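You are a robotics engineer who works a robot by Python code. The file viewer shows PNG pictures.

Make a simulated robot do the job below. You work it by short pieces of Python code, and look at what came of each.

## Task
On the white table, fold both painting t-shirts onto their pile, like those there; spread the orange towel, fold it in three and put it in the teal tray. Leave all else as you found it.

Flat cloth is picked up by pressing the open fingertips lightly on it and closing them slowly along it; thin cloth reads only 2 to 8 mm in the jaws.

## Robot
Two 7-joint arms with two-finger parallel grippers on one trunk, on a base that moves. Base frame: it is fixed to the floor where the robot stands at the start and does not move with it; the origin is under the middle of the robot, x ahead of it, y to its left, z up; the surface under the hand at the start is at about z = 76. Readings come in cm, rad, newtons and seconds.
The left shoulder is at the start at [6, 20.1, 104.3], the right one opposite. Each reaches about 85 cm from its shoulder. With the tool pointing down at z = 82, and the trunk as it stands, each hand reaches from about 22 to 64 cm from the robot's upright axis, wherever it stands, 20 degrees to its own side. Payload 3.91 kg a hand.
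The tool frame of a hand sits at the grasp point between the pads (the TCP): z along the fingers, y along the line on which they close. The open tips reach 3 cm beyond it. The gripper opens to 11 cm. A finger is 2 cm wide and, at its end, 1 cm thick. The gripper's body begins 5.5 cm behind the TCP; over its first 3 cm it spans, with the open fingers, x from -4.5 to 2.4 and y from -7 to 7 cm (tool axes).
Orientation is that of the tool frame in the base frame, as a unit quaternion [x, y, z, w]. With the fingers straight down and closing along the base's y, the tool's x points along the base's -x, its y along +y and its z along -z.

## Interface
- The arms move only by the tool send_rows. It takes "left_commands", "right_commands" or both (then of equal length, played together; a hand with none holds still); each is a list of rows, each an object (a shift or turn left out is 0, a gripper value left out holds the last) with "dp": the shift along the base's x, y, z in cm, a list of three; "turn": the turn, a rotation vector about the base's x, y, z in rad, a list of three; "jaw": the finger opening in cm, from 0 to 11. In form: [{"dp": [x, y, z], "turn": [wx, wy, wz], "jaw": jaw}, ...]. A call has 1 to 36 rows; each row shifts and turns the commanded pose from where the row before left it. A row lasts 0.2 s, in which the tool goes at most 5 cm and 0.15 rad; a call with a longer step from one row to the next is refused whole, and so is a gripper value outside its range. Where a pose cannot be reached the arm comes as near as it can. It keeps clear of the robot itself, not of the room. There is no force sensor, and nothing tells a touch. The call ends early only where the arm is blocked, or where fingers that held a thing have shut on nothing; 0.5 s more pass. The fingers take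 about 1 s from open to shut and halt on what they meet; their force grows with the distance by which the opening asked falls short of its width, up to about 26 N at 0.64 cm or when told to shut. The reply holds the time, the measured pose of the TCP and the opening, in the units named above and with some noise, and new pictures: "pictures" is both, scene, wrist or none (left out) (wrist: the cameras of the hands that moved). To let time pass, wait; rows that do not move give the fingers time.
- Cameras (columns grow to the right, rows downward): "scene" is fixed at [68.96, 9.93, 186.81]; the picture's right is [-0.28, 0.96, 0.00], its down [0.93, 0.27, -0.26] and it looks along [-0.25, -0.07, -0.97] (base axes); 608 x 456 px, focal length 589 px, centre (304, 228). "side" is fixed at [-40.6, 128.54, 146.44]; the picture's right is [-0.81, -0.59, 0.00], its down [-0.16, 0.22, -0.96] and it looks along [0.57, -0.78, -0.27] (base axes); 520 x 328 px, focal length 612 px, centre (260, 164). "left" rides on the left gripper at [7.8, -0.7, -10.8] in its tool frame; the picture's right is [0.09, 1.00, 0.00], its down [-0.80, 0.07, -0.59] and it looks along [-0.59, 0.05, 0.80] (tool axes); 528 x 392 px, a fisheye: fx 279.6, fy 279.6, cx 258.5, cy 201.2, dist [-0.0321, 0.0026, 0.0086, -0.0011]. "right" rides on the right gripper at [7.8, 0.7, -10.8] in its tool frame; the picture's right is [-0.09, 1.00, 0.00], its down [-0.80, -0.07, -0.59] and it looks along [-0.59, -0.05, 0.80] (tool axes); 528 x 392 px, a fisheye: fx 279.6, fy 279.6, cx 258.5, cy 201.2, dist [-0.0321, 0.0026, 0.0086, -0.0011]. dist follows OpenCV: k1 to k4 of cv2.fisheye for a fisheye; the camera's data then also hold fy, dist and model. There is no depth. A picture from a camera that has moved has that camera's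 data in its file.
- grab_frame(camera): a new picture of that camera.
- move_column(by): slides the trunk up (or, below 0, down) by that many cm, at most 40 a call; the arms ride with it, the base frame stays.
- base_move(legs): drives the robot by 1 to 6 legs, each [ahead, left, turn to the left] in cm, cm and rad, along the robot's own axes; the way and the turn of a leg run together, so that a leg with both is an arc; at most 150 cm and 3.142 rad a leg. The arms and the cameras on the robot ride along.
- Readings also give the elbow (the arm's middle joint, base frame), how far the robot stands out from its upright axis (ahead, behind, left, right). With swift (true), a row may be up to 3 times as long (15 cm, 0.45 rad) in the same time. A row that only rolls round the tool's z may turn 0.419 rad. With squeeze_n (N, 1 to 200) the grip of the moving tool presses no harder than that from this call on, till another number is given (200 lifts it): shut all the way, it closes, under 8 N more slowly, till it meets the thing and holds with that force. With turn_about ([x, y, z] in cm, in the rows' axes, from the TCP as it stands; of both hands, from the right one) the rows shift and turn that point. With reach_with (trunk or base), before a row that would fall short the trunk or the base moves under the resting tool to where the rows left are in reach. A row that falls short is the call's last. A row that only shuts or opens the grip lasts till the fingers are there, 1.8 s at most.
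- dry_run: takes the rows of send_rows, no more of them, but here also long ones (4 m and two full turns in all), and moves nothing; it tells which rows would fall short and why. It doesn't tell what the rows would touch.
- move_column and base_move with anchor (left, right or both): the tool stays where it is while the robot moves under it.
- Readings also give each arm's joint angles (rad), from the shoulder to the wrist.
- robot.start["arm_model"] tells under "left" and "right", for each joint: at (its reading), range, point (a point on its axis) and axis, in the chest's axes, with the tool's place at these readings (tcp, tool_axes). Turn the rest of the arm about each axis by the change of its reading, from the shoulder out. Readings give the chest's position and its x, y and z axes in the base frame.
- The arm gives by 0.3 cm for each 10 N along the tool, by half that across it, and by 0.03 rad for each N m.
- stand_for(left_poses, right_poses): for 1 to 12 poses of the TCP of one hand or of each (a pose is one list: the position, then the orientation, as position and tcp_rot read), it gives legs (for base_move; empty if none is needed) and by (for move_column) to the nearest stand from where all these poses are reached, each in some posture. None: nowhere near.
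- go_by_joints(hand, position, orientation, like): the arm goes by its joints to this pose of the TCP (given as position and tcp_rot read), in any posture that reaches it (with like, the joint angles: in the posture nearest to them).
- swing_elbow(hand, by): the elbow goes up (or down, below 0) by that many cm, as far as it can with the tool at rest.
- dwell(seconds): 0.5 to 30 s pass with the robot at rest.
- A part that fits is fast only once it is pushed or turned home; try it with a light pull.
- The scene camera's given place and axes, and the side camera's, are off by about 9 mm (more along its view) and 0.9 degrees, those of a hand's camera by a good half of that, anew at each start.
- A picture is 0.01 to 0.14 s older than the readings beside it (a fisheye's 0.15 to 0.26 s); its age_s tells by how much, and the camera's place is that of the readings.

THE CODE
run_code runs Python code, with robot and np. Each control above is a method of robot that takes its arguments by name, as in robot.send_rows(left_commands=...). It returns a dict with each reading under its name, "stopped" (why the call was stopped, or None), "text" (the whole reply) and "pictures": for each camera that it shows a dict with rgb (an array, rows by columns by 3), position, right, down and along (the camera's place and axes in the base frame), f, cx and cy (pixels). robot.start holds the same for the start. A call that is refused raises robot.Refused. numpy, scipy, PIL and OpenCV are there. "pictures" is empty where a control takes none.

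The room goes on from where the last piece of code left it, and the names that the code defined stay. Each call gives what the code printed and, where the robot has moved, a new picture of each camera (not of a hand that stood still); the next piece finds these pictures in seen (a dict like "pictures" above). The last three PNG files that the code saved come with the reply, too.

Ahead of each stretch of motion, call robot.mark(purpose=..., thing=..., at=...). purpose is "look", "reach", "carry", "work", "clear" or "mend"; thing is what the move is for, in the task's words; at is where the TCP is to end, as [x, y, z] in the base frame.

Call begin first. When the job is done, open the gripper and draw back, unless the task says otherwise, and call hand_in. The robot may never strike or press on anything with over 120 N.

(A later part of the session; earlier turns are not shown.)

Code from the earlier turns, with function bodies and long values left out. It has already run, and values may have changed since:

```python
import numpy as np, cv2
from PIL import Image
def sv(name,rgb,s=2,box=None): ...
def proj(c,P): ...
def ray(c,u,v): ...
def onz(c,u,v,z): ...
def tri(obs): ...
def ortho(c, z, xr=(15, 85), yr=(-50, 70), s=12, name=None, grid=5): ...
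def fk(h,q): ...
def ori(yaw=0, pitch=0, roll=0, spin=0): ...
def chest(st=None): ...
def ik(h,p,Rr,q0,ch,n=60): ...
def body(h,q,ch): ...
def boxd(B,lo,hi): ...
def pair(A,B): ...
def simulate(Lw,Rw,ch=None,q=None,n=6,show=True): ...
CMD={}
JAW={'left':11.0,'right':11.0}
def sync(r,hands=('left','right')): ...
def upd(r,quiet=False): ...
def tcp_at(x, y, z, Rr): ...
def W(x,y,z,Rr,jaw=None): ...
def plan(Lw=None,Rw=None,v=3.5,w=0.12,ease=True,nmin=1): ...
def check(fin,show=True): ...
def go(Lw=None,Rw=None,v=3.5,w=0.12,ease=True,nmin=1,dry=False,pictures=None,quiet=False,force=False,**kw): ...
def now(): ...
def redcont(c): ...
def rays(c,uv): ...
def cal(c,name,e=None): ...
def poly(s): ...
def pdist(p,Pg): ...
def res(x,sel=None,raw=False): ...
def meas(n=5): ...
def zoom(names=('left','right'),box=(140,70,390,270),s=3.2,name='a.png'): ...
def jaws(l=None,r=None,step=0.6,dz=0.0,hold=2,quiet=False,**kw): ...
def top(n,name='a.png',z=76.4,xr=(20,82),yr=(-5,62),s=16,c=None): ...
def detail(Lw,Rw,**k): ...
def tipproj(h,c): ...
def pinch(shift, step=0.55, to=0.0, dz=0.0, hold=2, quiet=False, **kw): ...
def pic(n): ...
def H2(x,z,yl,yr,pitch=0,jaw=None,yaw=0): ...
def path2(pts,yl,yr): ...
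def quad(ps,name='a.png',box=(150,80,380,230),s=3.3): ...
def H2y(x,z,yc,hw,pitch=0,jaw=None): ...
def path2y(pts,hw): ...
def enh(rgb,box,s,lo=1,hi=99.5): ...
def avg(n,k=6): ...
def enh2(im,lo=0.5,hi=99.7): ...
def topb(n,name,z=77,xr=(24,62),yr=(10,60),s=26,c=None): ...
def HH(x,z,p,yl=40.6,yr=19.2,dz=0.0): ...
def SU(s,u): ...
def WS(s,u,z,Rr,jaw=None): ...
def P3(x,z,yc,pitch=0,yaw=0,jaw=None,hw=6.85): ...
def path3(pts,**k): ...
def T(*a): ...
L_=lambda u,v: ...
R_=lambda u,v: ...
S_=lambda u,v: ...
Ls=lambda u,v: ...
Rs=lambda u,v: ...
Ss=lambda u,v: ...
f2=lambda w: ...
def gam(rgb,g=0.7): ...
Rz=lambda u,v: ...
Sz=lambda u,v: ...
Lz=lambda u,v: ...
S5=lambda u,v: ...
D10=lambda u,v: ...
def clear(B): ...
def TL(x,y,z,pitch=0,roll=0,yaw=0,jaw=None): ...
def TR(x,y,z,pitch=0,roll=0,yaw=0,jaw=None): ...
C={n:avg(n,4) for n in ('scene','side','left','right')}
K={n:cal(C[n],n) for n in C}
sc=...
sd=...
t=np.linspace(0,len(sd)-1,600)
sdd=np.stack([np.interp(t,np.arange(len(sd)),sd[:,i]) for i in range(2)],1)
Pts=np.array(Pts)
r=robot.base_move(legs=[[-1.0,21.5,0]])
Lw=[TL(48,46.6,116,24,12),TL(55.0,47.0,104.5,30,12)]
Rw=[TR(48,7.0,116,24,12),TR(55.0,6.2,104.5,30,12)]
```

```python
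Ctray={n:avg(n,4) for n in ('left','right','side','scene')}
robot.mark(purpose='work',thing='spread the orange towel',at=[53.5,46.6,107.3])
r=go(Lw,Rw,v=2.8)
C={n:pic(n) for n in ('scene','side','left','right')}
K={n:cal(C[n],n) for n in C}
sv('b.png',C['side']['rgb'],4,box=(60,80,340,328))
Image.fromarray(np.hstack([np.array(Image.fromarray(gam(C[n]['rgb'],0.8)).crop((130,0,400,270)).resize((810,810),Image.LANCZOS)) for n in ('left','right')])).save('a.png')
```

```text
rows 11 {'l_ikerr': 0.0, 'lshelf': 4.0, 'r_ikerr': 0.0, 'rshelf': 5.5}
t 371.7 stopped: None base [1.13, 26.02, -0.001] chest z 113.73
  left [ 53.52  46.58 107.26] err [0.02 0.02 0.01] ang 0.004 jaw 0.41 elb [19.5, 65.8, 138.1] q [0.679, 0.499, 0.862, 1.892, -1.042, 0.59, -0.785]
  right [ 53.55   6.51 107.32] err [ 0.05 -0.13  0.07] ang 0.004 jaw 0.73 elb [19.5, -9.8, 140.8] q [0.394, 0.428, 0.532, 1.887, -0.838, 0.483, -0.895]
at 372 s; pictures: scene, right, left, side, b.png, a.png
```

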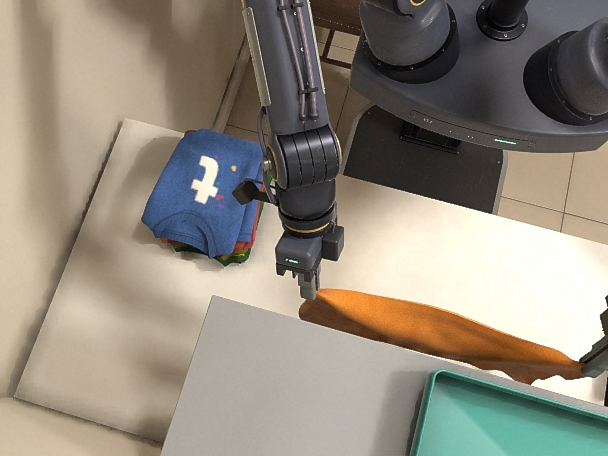

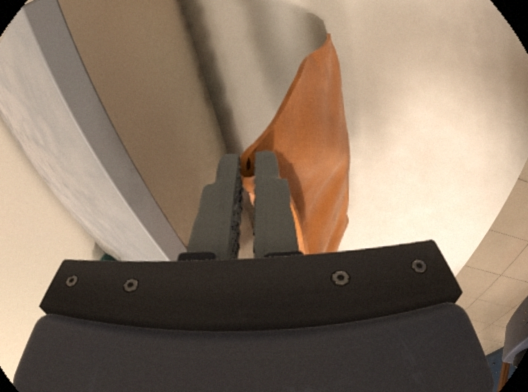

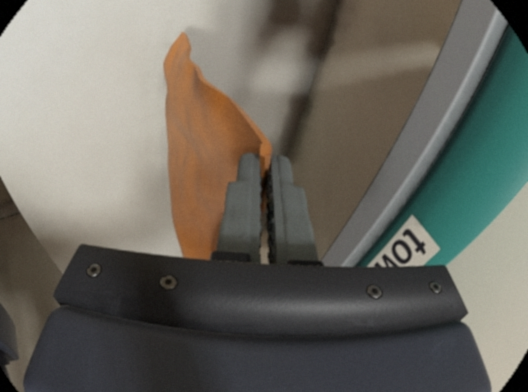

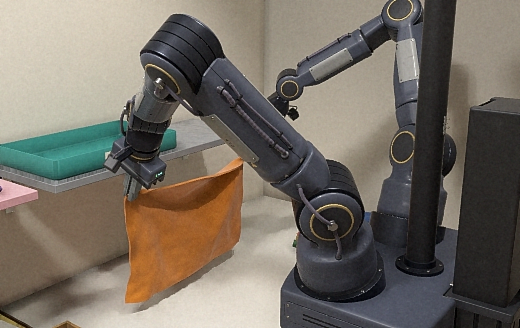

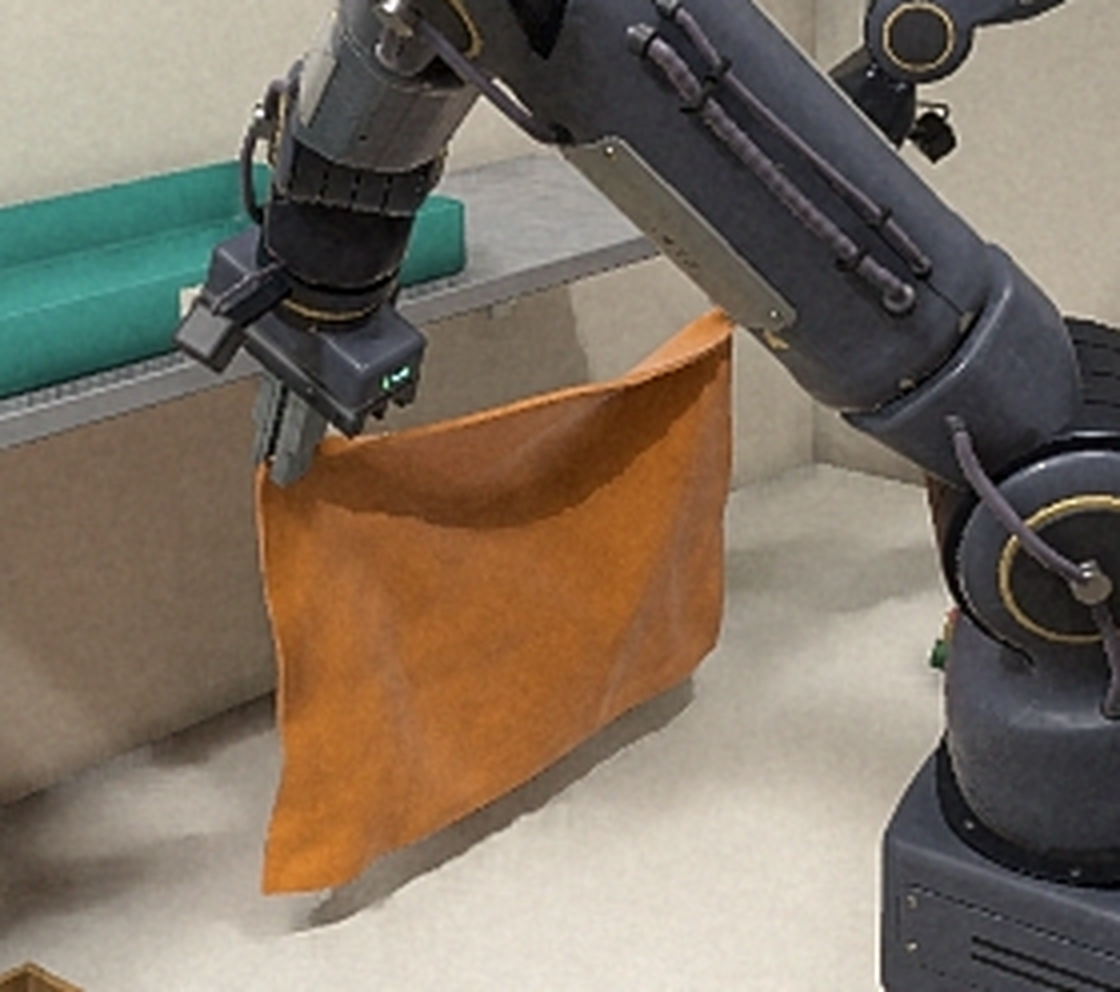

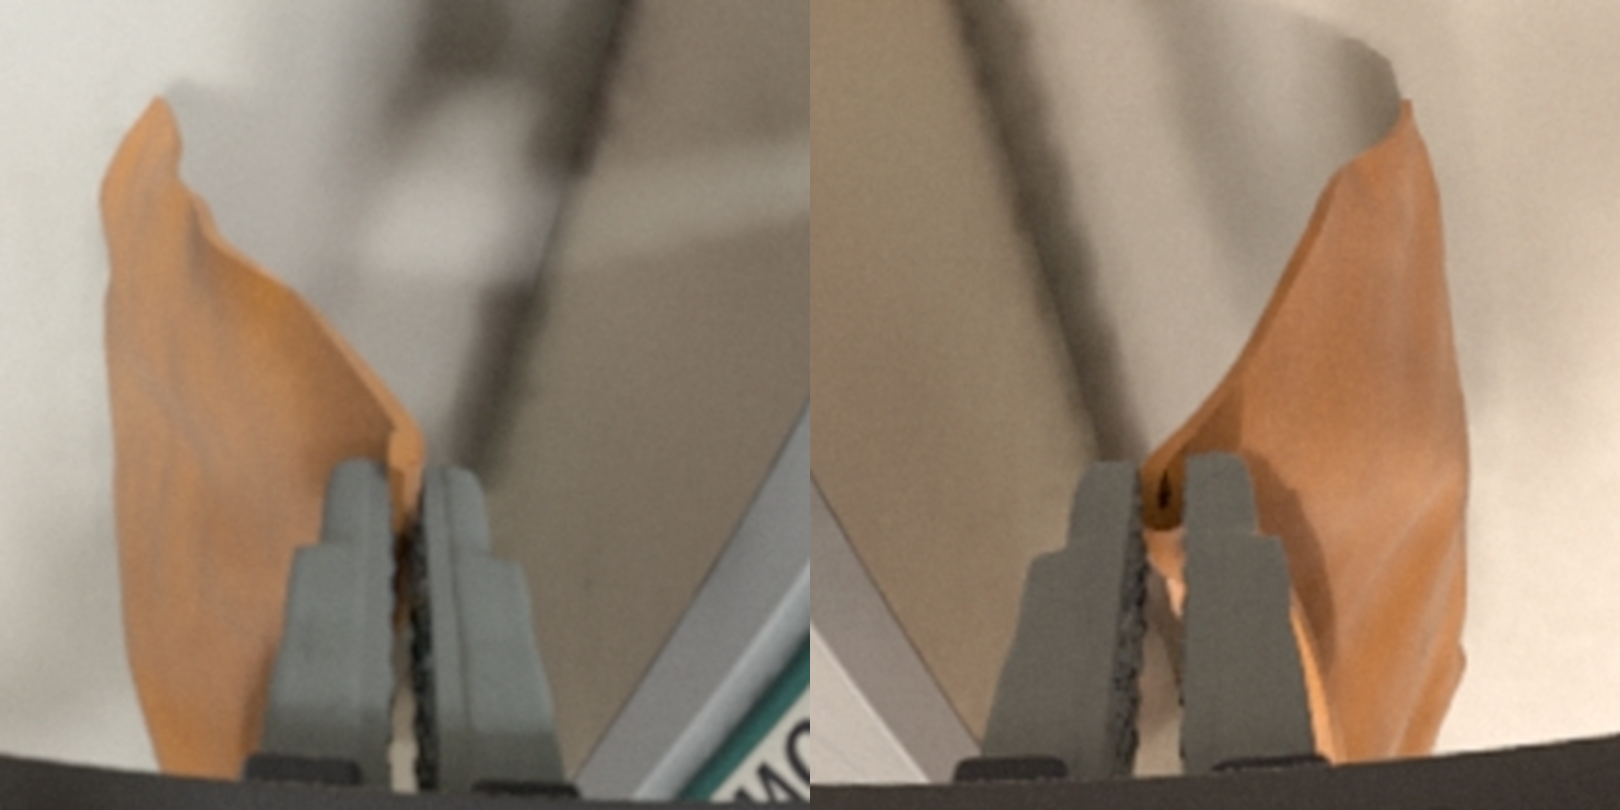

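```python
pts=[(56.0,102.7,31,12),(53.3,100.2,28,12),(46,94,20,12),(38,86,8,11),(32.6,79.6,-4,10),(30.6,77.0,-10,10)]
Lw=[TL(x,47.2,z,p,ro) for x,z,p,ro in pts]; Rw=[TR(x,6.0,z,p,ro) for x,z,p,ro in pts]
rows,fin=plan(Lw,Rw,2.4); mn=check(fin)
d=robot.dry_run(left_commands=rows['left'],right_commands=rows['right']); print(d['text'])
assert 'every row is in reach' in d['text']
robot.mark(purpose='work',thing='spread the orange towel',at=[31.1,46.7,80.1])
r=go(Lw,Rw,v=2.4)
C={n:avg(n,3) for n in ('scene','side','left','right')}
K={n:cal(C[n],n) for n in C}
ortho(K['scene'],76.4,(22,62),(-5,60),20,'b.png')
Image.fromarray(np.hstack([np.array(Image.fromarray(gam(C[n]['rgb'],0.8)).resize((792,588),Image.LANCZOS)) for n in ('left','right')])).save('a.png')
```

```text
rows 17 {'l_ikerr': 0.0, 'lshelf': 3.2, 'ltable': 8.0, 'r_ikerr': 0.0, 'rshelf': 3.4, 'rtable': 8.0}
every row is in reach
rows 17 {'l_ikerr': 0.0, 'lshelf': 3.2, 'ltable': 8.0, 'r_ikerr': 0.0, 'rshelf': 3.4, 'rtable': 8.0}
t 377.4 stopped: None base [1.13, 26.02, -0.001] chest z 113.79
  left [31.05 46.76 80.17] err [-0.07  0.03  0.09] ang 0.002 jaw 0.38 elb [29.5, 68.6, 124.9] q [0.66, 1.005, 0.393, 2.147, -1.375, 0.571, -0.609]
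  right [31.03  6.39 80.17] err [-0.09 -0.08  0.09] ang 0.002 jaw 0.73 elb [32.5, -10.5, 128.3] q [0.375, 0.969, 0.129, 2.149, -1.161, 0.354, -0.702]
at 378 s; pictures: scene, right, left, side, b.png, a.png
```

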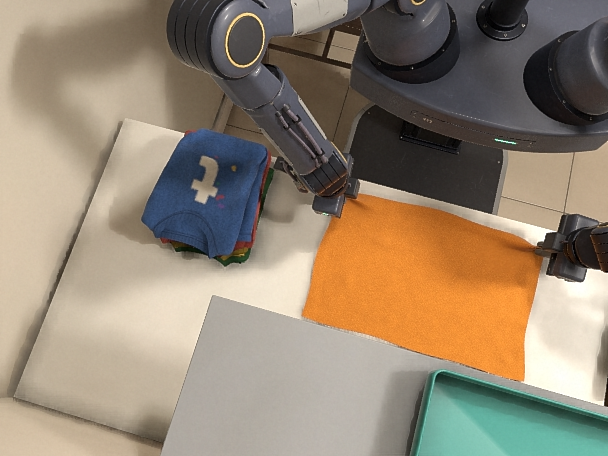

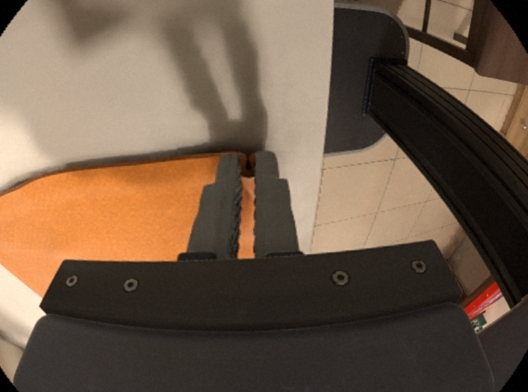

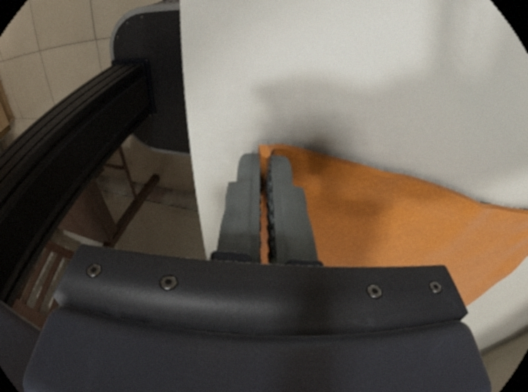

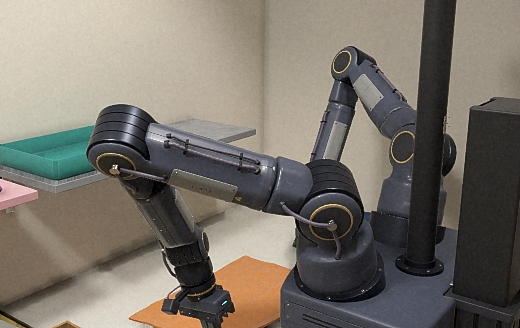

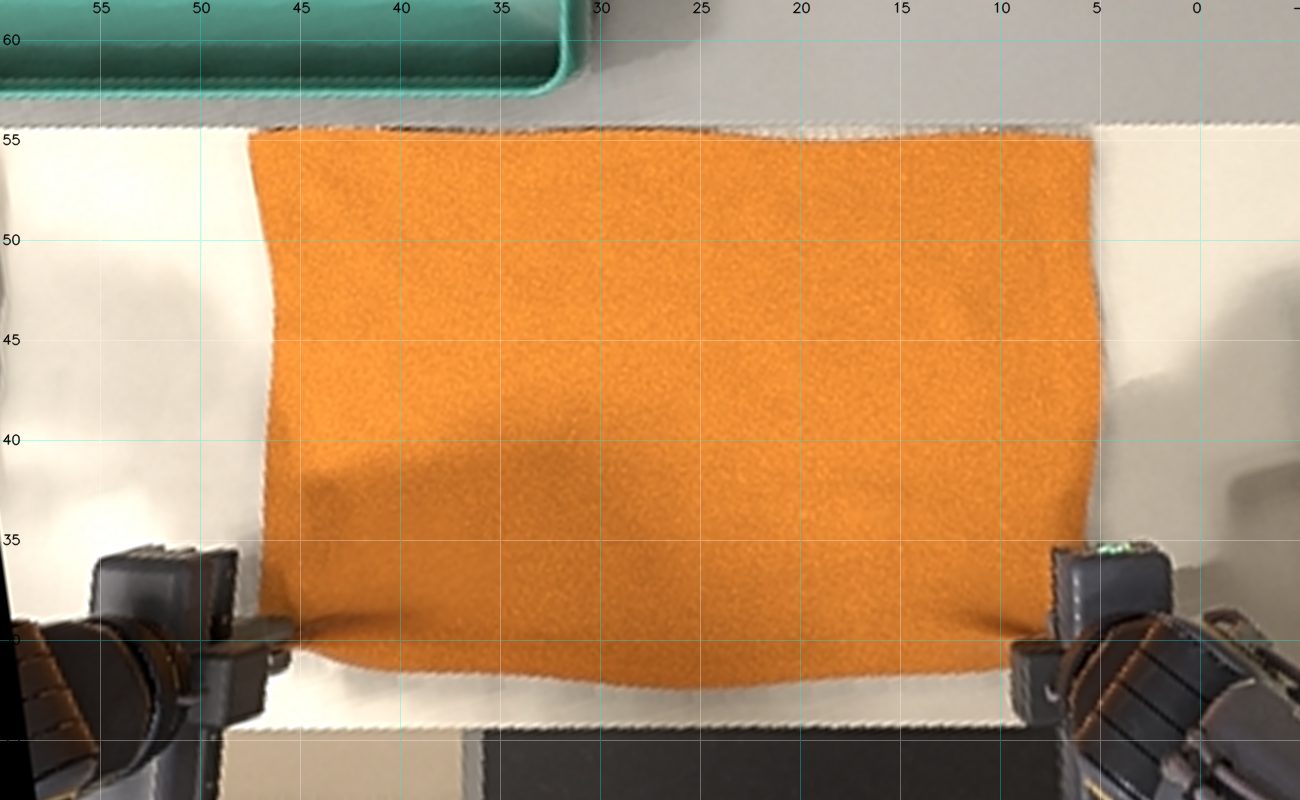

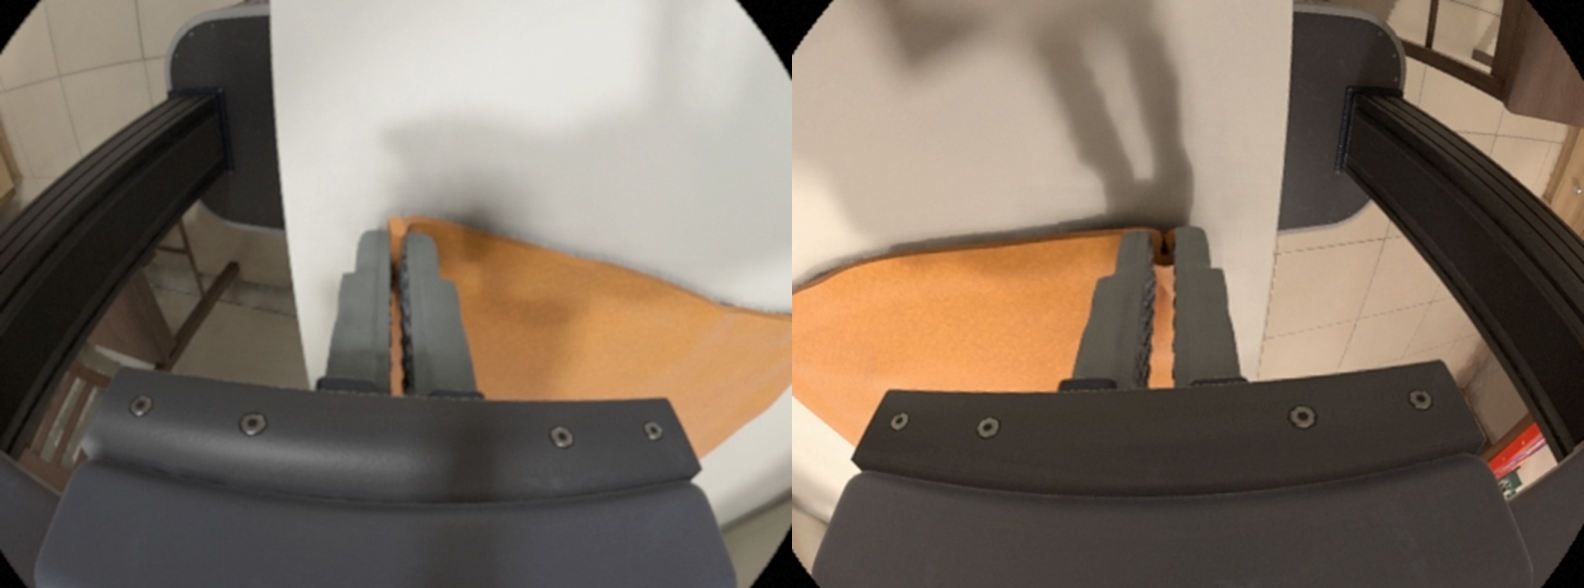

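```python
def FN(x,y,z,roll=0,jaw=None,pitch=-6,yaw=0): return W(x,y,z,ori(spin=0,pitch=pitch,roll=roll,yaw=yaw),jaw)      # near hand (right), camera toward me
def FF(x,y,z,roll=0,jaw=None,pitch=6,yaw=0): return W(x,y,z,ori(spin=-180,pitch=pitch,roll=roll,yaw=yaw),jaw)    # far hand (left), camera away
Lw=[TL(29.0,47.2,77.3,4,10),TL(29.5,47.3,82,4,8),W(42,47,88,ori(spin=-135,pitch=5)),FF(53.3,45.8,82),FF(53.3,45.8,76.3),FF(53.3,34,85),FF(53.3,23,77.5,25),FF(53.3,7,82),FF(53.3,7,76.3),FF(53.3,20,86),FF(53.3,32,78,-25)]
Rw=[TR(29.0,6.0,77.3,4,10),TR(29.5,6.5,82,4,8),W(31,25,86,ori(spin=45,pitch=-3)),FN(30.3,45.8,82),FN(30.3,45.8,76.3),FN(30.3,34,85),FN(30.3,23,77.5,25),FN(30.3,7,82),FN(30.3,7,76.3),FN(30.3,20,86),FN(30.3,32,78,-25)]
simulate([f2(w) for w in Lw],[f2(w) for w in Rw]);
def longrows(ws,h):
    p,rr=CMD[h]; out=[]
    for w in ws:
        out.append({'dp':(w[0]-p).tolist(),'turn':(w[1]*rr.inv()).as_rotvec().tolist()}); p,rr=w[0],w[1]
    return out
print(robot.dry_run(left_commands=longrows(Lw,'left'),right_commands=longrows(Rw,'right'))['text'])
```

```text
0 {'ltable': 8.4, 'rtable': 8.4} err 0.0 0.0 elb [ 27.  71. 124.] [ 36.  10. 130.] 
     [ 0.79  1.01  0.4   2.37 -2.22  0.57  0.1 ] [-0.32  1.17 -0.65  2.37 -0.88 -0.55 -0.72]
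1 {'ltable': 9.6, 'rtable': 9.5} err 0.0 0.0 elb [ 26.  69. 130.] [ 32.   9. 136.] 
     [ 0.68  0.82  0.42  2.43 -1.99  0.51  0.01] [-0.39  0.95 -0.64  2.43 -0.98 -0.36 -0.62]
2 {'lshelf': 11.1} err 0.0 0.0 elb [ 27.  64. 134.] [ 27.  16. 139.] 
     [ 0.46  0.72  0.5   2.06 -1.24  0.7  -1.37] [-0.74  0.93 -0.18  2.12 -0.31  0.36  0.14]
3 {'lshelf': 3.5, 'pair': 7.4} err 0.0 0.0 elb [ 34.  63. 124.] [ 22.  31. 131.] 
     [ 0.44  1.08  0.55  1.6  -1.29  0.85 -2.29] [-1.08  1.35 -0.19  1.48  0.15  0.68  0.89]
4 {'lshelf': 3.8, 'ltable': 7.8, 'rtable': 7.8, 'pair': 7.3} err 0.0 0.0 elb [ 36.  63. 121.] [ 24.  32. 127.] 
     [ 0.44  1.2   0.49  1.54 -1.37  0.77 -2.25] [-1.05  1.49 -0.18  1.42  0.15  0.6   0.88]
5 {'lshelf': 3.3, 'ltable': 9.3, 'rtable': 9.3, 'pair': 8.0} err 0.0 0.0 elb [ 37.  56. 125.] [ 24.  24. 137.] 
     [ 0.19  1.14  0.59  1.55 -1.26  0.95 -2.09] [-0.97  1.1  -0.23  1.88  0.1   0.51  0.75]
6 {'lshelf': 3.3, 'ltable': 6.2, 'rtable': 6.2, 'pair': 8.6} err 0.0 0.0 elb [ 39.  36. 116.] [ 37.   1. 127.] 
     [-0.31  1.61  0.43  0.98 -1.29  1.33 -1.97] [ 0.01  1.14  0.08  2.17 -0.19 -0.07  0.21]
7 {'lshelf': 3.5, 'ltable': 7.5, 'rtable': 7.5, 'pair': 8.6} err 0.0 0.0 elb [ 38.  33. 116.] [ 32.   6. 137.] 
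     [-0.4   1.63  0.66  0.8  -1.18  1.17 -2.02] [-0.32  0.89 -0.42  2.3  -0.19  0.12  0.23]
8 {'lshelf': 3.8, 'ltable': 7.8, 'rtable': 7.8, 'pair': 7.9} err 0.0 0.0 elb [ 38.  32. 112.] [ 36.   7. 131.] 
     [-0.39  1.75  0.63  0.71 -1.21  1.1  -2.04] [-0.24  1.1  -0.39  2.22 -0.19 -0.02  0.23]
9 {'lshelf': 3.1, 'ltable': 9.4, 'rtable': 9.4, 'pair': 8.4} err 0.0 0.0 elb [ 39.  45. 123.] [ 26.  15. 140.] 
     [-0.11  1.32  0.63  1.3  -1.21  1.08 -1.97] [-0.74  0.9  -0.34  2.21  0.02  0.33  0.49]
10 {'lshelf': 3.3, 'ltable': 6.7, 'rtable': 6.7, 'pair': 7.4} err 0.0 0.0 elb [ 36.  64. 115.] [ 20.  34. 127.] 
     [ 0.51  1.35  0.72  1.52 -1.21  0.63 -2.37] [-1.17  1.49 -0.39  1.55  0.11  0.86  0.92]
every row is in reach
at 381 s; pictures: scene, side
```

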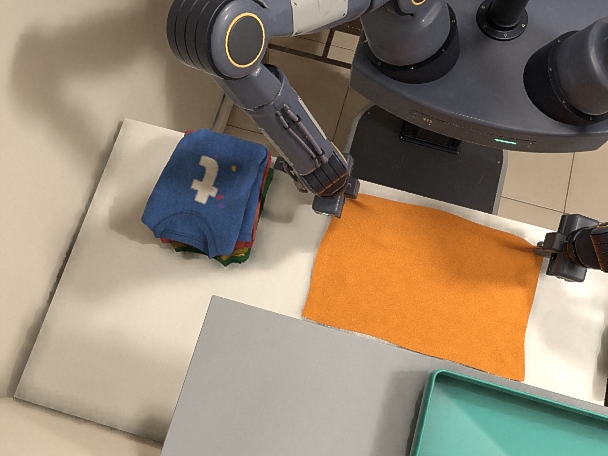

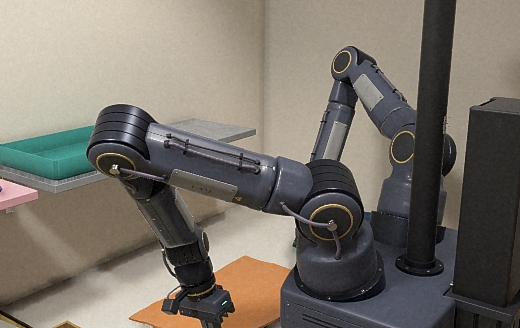

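```python
def FF(x,y,z,roll=0,jaw=None,pitch=12,yaw=0): return W(x,y,z,ori(spin=-180,pitch=pitch,roll=roll,yaw=yaw),jaw)
robot.mark(purpose='clear',thing='orange towel, spread on the table',at=[28.5,46.8,85])
Lw=[TL(30.3,47.2,77.1,-4,10,jaw=2.4),TL(28.0,47.3,77.25,0,9,jaw=2.8),TL(27.8,47.4,79,0,8,jaw=3.0),TL(29.5,47.5,83,2,6,jaw=3.2)]
Rw=[TR(30.3,6.0,77.1,-4,10,jaw=2.4),TR(28.0,5.9,77.25,0,9,jaw=2.8),TR(27.8,5.9,79,0,8,jaw=3.0),TR(29.5,7.0,83,0,6,jaw=3.2)]
rows,fin=plan(Lw,Rw,[0.2,1.2,1.6,2.2]); d=robot.dry_run(left_commands=rows['left'],right_commands=rows['right']); print(d['text'])
assert 'every row is in reach' in d['text']
r=go(Lw,Rw,v=[0.2,1.2,1.6,2.2])
C={n:avg(n,3) for n in ('scene','side','left','right')}
K={n:cal(C[n],n) for n in C}
ortho(K['scene'],76.4,(22,62),(-5,60),20,'b.png')
Image.fromarray(np.hstack([np.array(Image.fromarray(gam(C[n]['rgb'],0.8)).resize((792,588),Image.LANCZOS)) for n in ('left','right')])).save('a.png')
```

```text
every row is in reach
rows 10 {'l_ikerr': 0.0, 'ltable': 8.1, 'r_ikerr': 0.0, 'rtable': 8.1}
t 384.7 stopped: None base [1.13, 26.02, -0.001] chest z 113.77
  left [29.43 47.15 85.99] err [ 0.03  0.03 -0.06] ang 0.007 jaw 3.27 elb [26.1, 67.1, 132.0] q [0.614, 0.766, 0.387, 2.417, -1.819, 0.494, -0.098]
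  right [29.5   7.25 86.17] err [ 0.   -0.13  0.11] ang 0.003 jaw 3.05 elb [28.9, -8.8, 134.6] q [0.281, 0.759, 0.159, 2.396, -1.719, 0.351, -0.023]
at 385 s; pictures: scene, right, left, side, b.png, a.png
```

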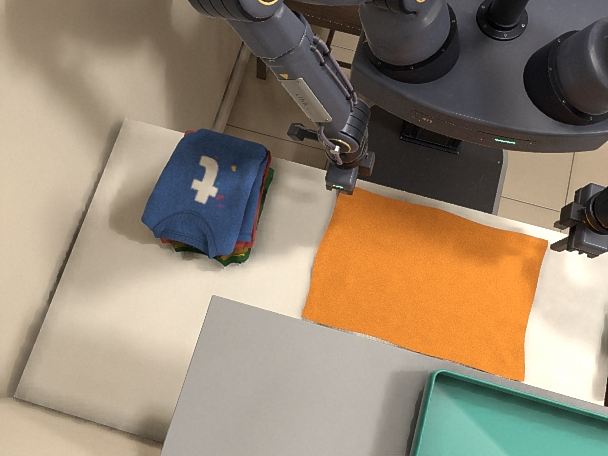

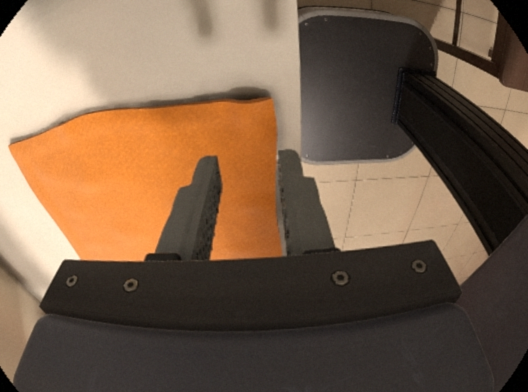

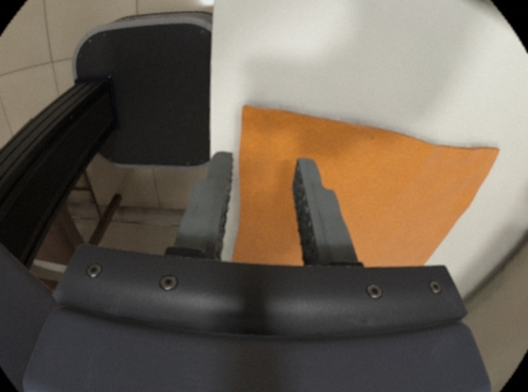

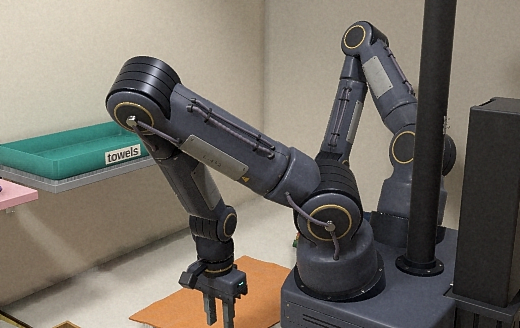

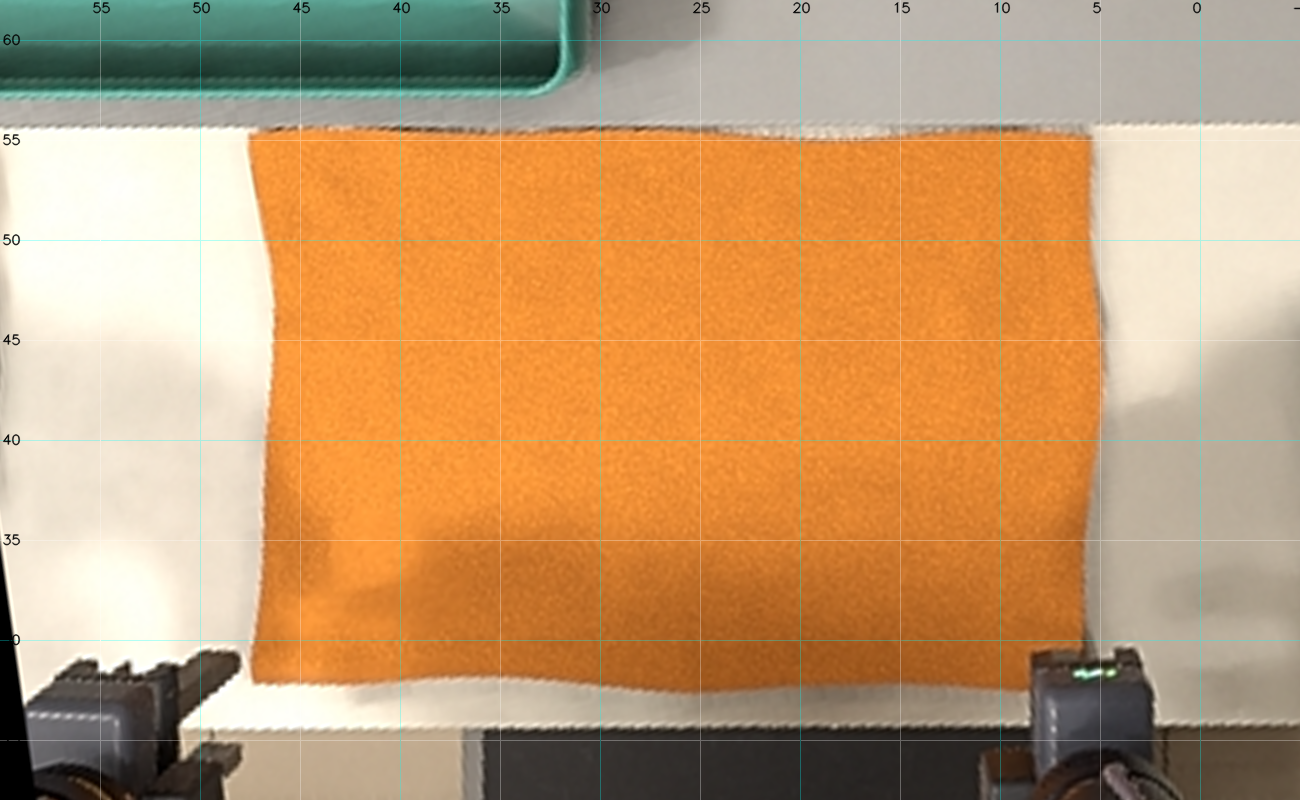

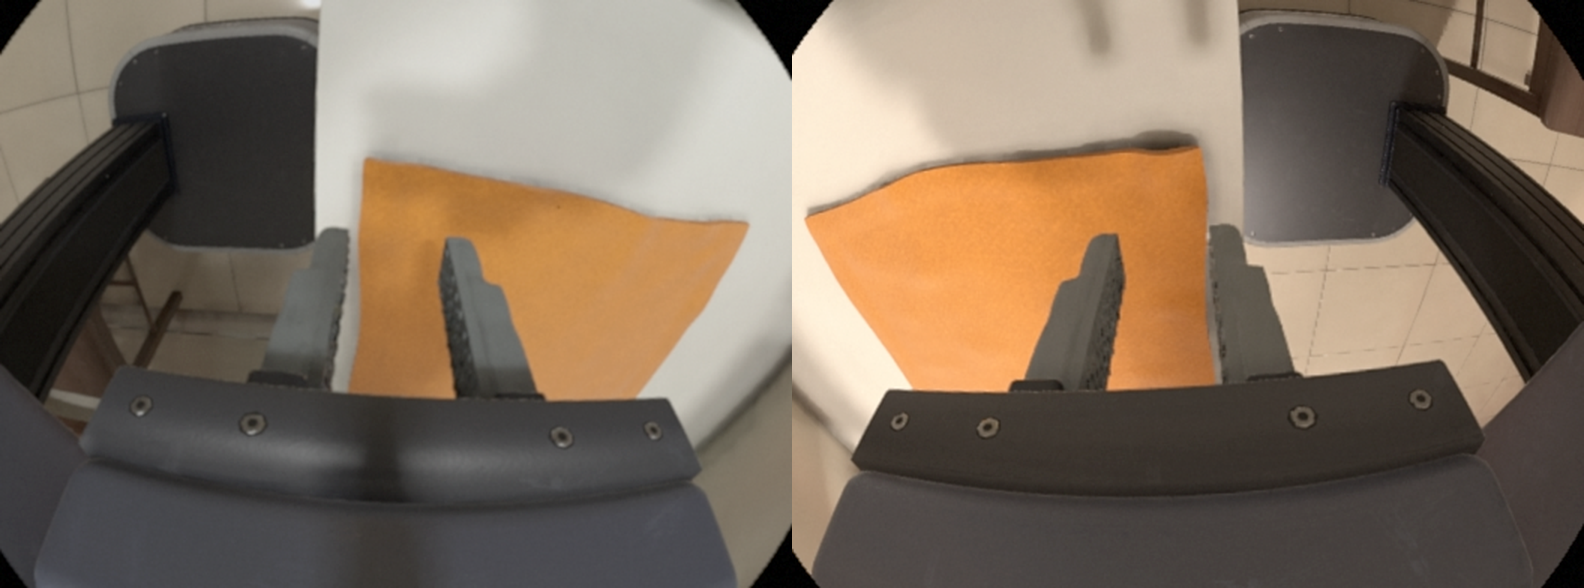

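```python
Cflat=dict(C)
print([onz(K['left'],u/1.5,v/1.5,76.45).round(2) for u,v in ((365,158),(748,224))],[onz(K['right'],(u-792)/1.5,v/1.5,76.45).round(2) for u,v in ((1199,149),(807,217))])
Lw=[W(42,47.2,86,ori(spin=-135,pitch=7),3.4),FF(52.2,46.2,81.5,jaw=3.4),FF(52.6,46.05,78.0,jaw=3.4),FF(52.6,46.05,76.2,jaw=3.4)]
Rw=[W(30.5,27,85.5,ori(spin=45,pitch=-4),3.4),FN(30.4,44.8,81.5,jaw=3.4),FN(30.4,45.9,78.0,jaw=3.4),FN(30.4,45.9,76.2,jaw=3.4)]
vv=[4,4,2.2,1.2]
rows,fin=plan(Lw,Rw,vv); mn=check(fin); d=robot.dry_run(left_commands=rows['left'],right_commands=rows['right']); print(d['text'])
assert 'every row is in reach' in d['text']
robot.mark(purpose='reach',thing='orange towel, left short edge',at=[53,46,79.3])
r=go(Lw,Rw,v=vv)
q0={n:pic(n) for n in ('left','right')}
quad([q0],'a.png',box=(130,60,400,260),s=2.9)
```

```text
[array([28.04, 47.88, 76.45]), array([56.  , 47.92, 76.45])] [array([28.1 ,  6.31, 76.45]), array([55.64,  5.56, 76.45])]
rows 18 {'l_ikerr': 0.0, 'lshelf': 6.2, 'ltable': 7.6, 'r_ikerr': 0.0, 'rtable': 7.7, 'pair': 5.8}
every row is in reach
rows 18 {'l_ikerr': 0.0, 'lshelf': 6.2, 'ltable': 7.6, 'r_ikerr': 0.0, 'rtable': 7.7, 'pair': 5.8}
t 388.6 stopped: None base [1.13, 26.02, -0.001] chest z 113.78
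  left [52.94 46.07 79.39] err [-0.01  0.02  0.05] ang 0.005 jaw 3.27 elb [35.0, 62.9, 122.1] q [0.435, 1.157, 0.433, 1.656, -1.576, 0.648, -2.039]
  right [30.   45.88 79.4 ] err [-0.02 -0.02  0.14] ang 0.004 jaw 3.35 elb [33.2, 24.7, 122.9] q [-0.67, 1.511, 0.337, 1.421, -0.819, 0.744, 1.513]
at 389 s; pictures: scene, right, left, side, a.png
```

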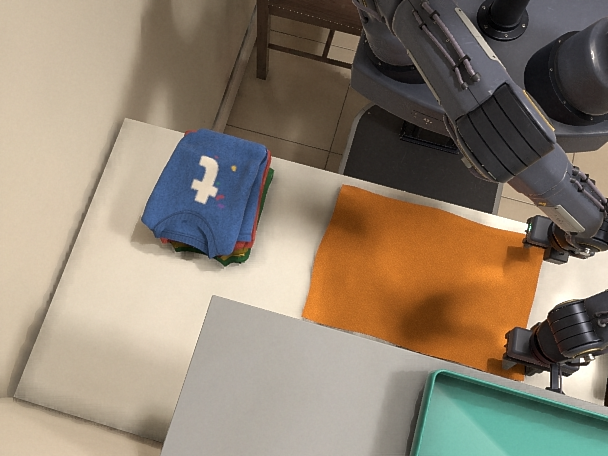

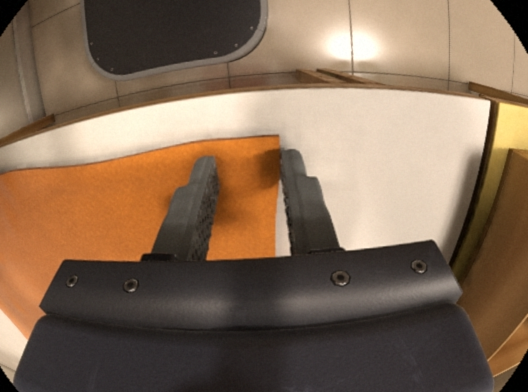

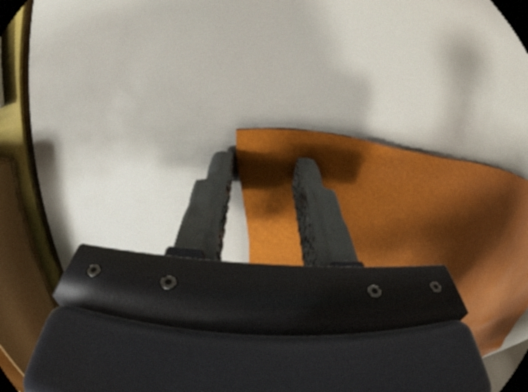

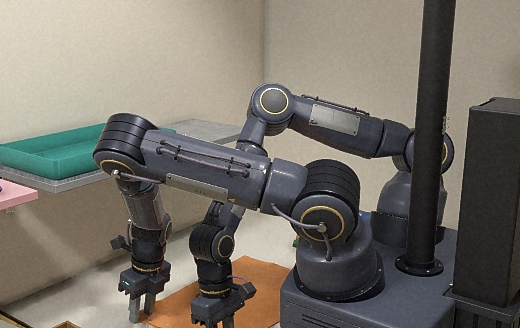

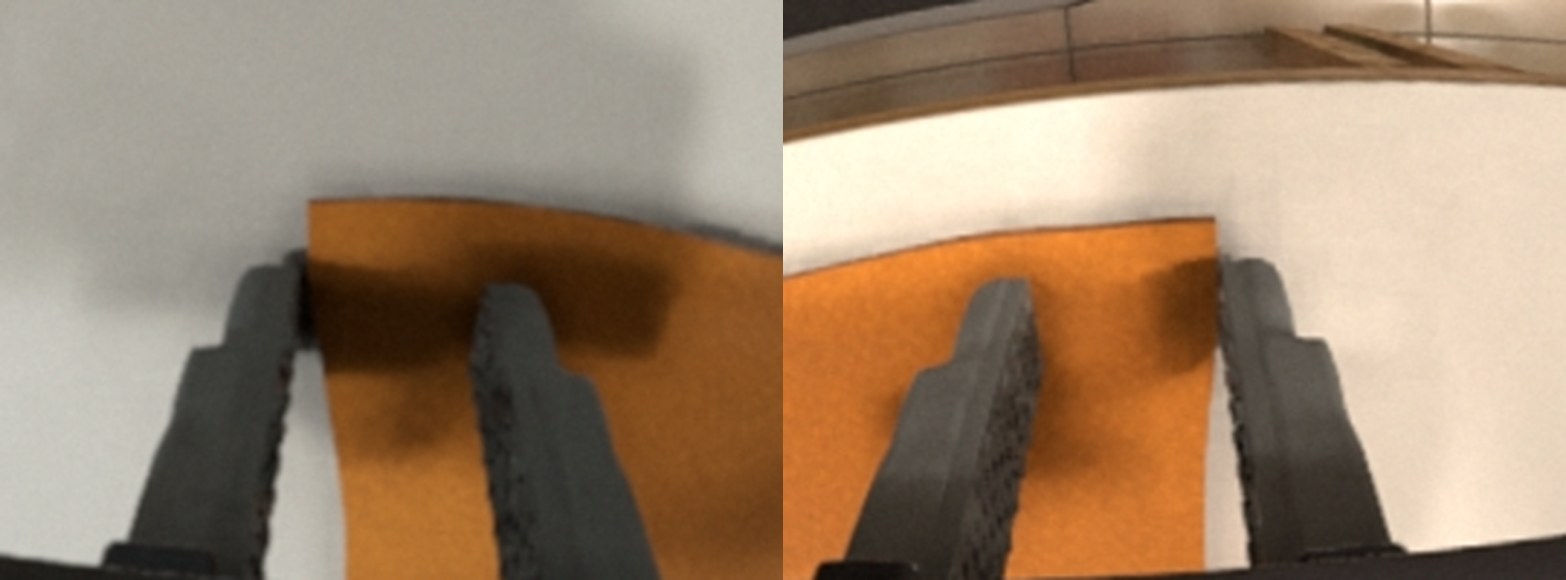

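```python
r=pinch({'left':[0,-1.1,-0.15],'right':[0,-1.1,-0.03]},step=0.55)
if r['stopped']:
    JAW['left']=float(r['left_opening']); JAW['right']=float(r['right_opening'])
q1={n:pic(n) for n in ('left','right')}
quad([q1],'a.png',box=(130,60,400,260),s=2.9)
ortho(cal(pic('scene'),'scene'),76.4,(22,62),(-5,60),20,'b.png');
```

```text
t 391.0 stopped: None base [1.13, 26.02, -0.001] chest z 113.81
  left [52.99 45.09 79.36] err [0.04 0.14 0.17] ang 0.006 jaw 0.41 elb [35.4, 62.3, 122.0] q [0.414, 1.168, 0.433, 1.651, -1.573, 0.653, -2.021]
  right [30.04 44.8  79.41] err [0.02 0.   0.18] ang 0.003 jaw 0.41 elb [33.6, 23.9, 123.1] q [-0.648, 1.497, 0.337, 1.459, -0.845, 0.731, 1.529]
at 391 s; pictures: scene, right, left, side, a.png, b.png
```

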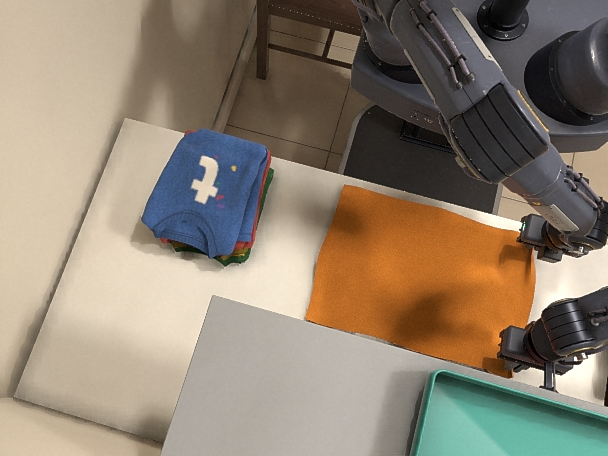

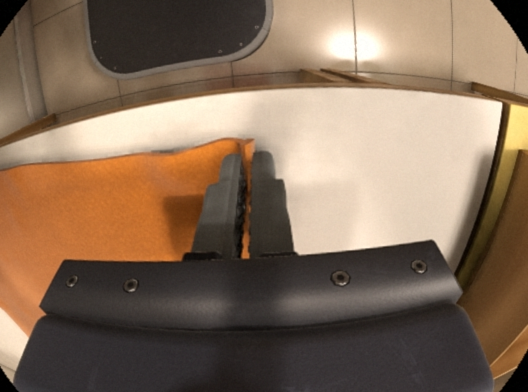

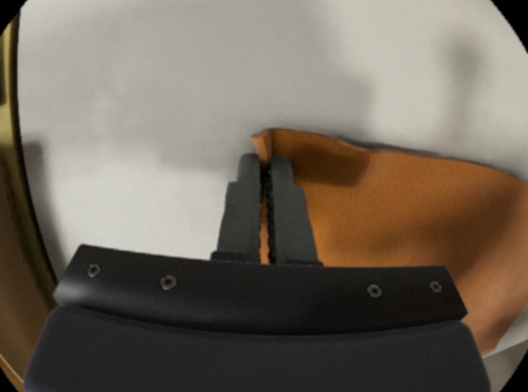

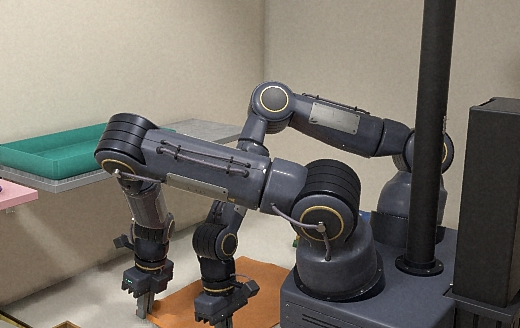

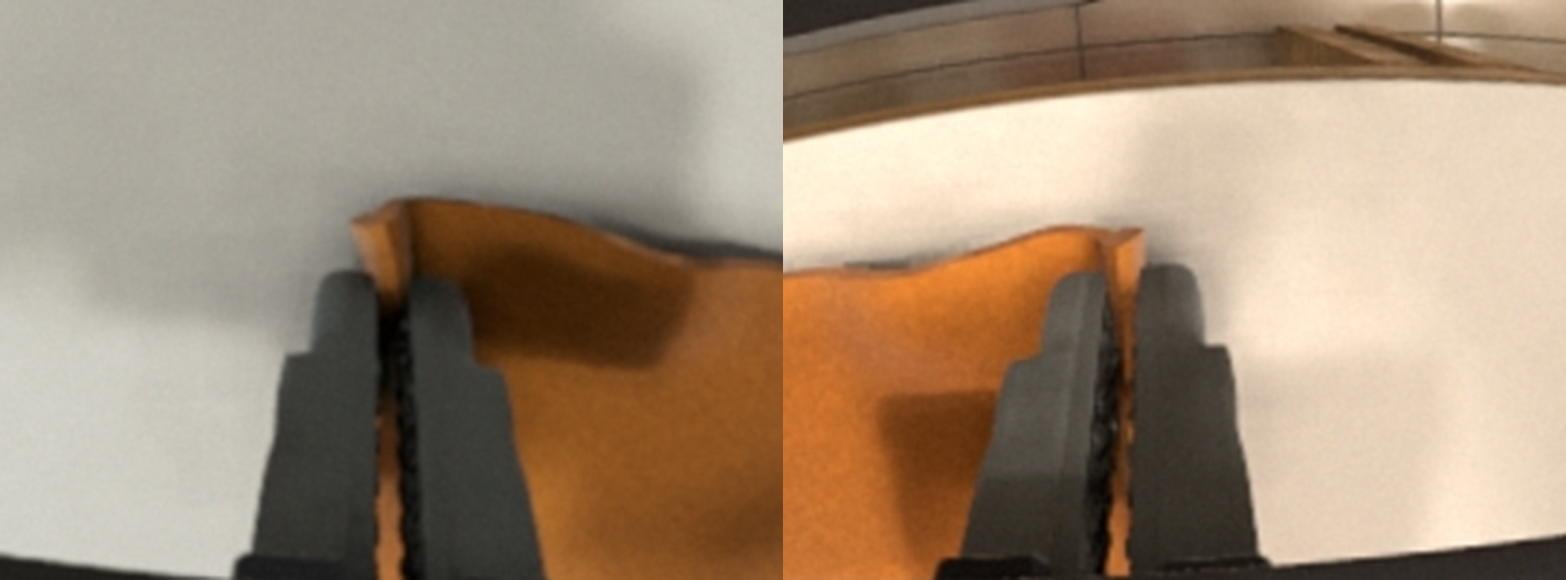

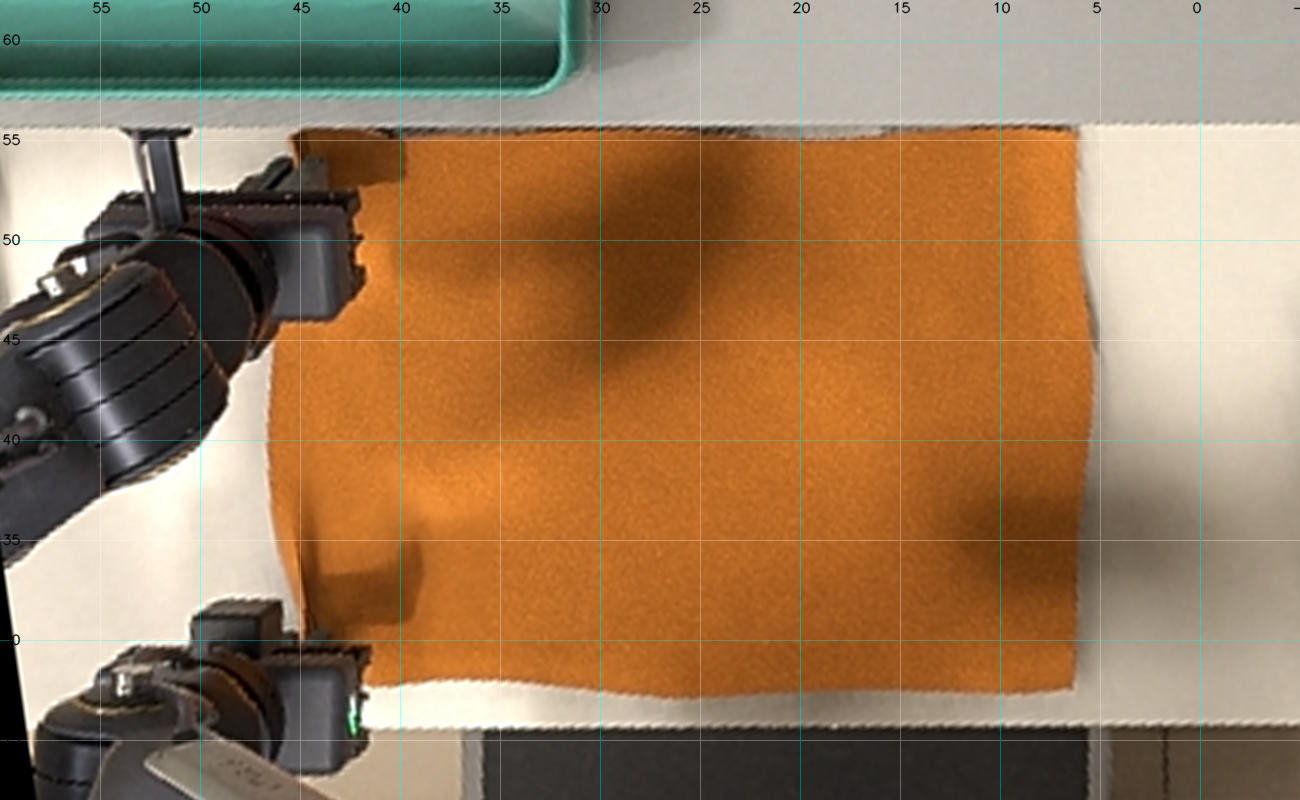

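```python
pts=[(44.1,79.3,0),(40.6,83.1,4),(35,84.8,10),(29.6,83.2,18),(25.9,79.9,25),(24.7,77.9,28)]
Lw=[FF(52.6,y+0.05,z,ro) for y,z,ro in pts]; Rw=[FN(30.4,y-0.05,z,ro) for y,z,ro in pts]
rows,fin=plan(Lw,Rw,2.2); mn=check(fin); d=robot.dry_run(left_commands=rows['left'],right_commands=rows['right']); print(d['text'])
assert 'every row is in reach' in d['text']
robot.mark(purpose='work',thing='fold the orange towel in three: left third',at=[53,23.3,80.7])
r=go(Lw,Rw,v=2.2)
C={n:avg(n,3) for n in ('scene','side','left','right')}
K={n:cal(C[n],n) for n in C}
ortho(K['scene'],76.8,(22,62),(-5,60),20,'b.png')
Image.fromarray(np.hstack([np.array(Image.fromarray(gam(C[n]['rgb'],0.8)).resize((792,588),Image.LANCZOS)) for n in ('left','right')])).save('a.png')
```

```text
rows 15 {'l_ikerr': 0.0, 'lshelf': 4.6, 'ltable': 5.9, 'r_ikerr': 0.0, 'rtable': 6.1, 'pair': 6.1}
every row is in reach
rows 15 {'l_ikerr': 0.0, 'lshelf': 4.6, 'ltable': 5.9, 'r_ikerr': 0.0, 'rtable': 6.1, 'pair': 6.1}
t 395.4 stopped: None base [1.13, 26.02, -0.001] chest z 113.73
  left [52.92 23.19 80.61] err [-0.03 -0.08 -0.06] ang 0.005 jaw 0.38 elb [39.0, 36.5, 117.8] q [-0.311, 1.553, 0.396, 1.136, -1.396, 1.299, -1.84]
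  right [30.14 23.15 80.7 ] err [ 0.04 -0.07  0.11] ang 0.003 jaw 0.38 elb [37.1, 5.5, 128.5] q [-0.159, 1.147, -0.066, 2.168, -1.208, -0.225, 1.307]
at 395 s; pictures: scene, right, left, side, b.png, a.png
```

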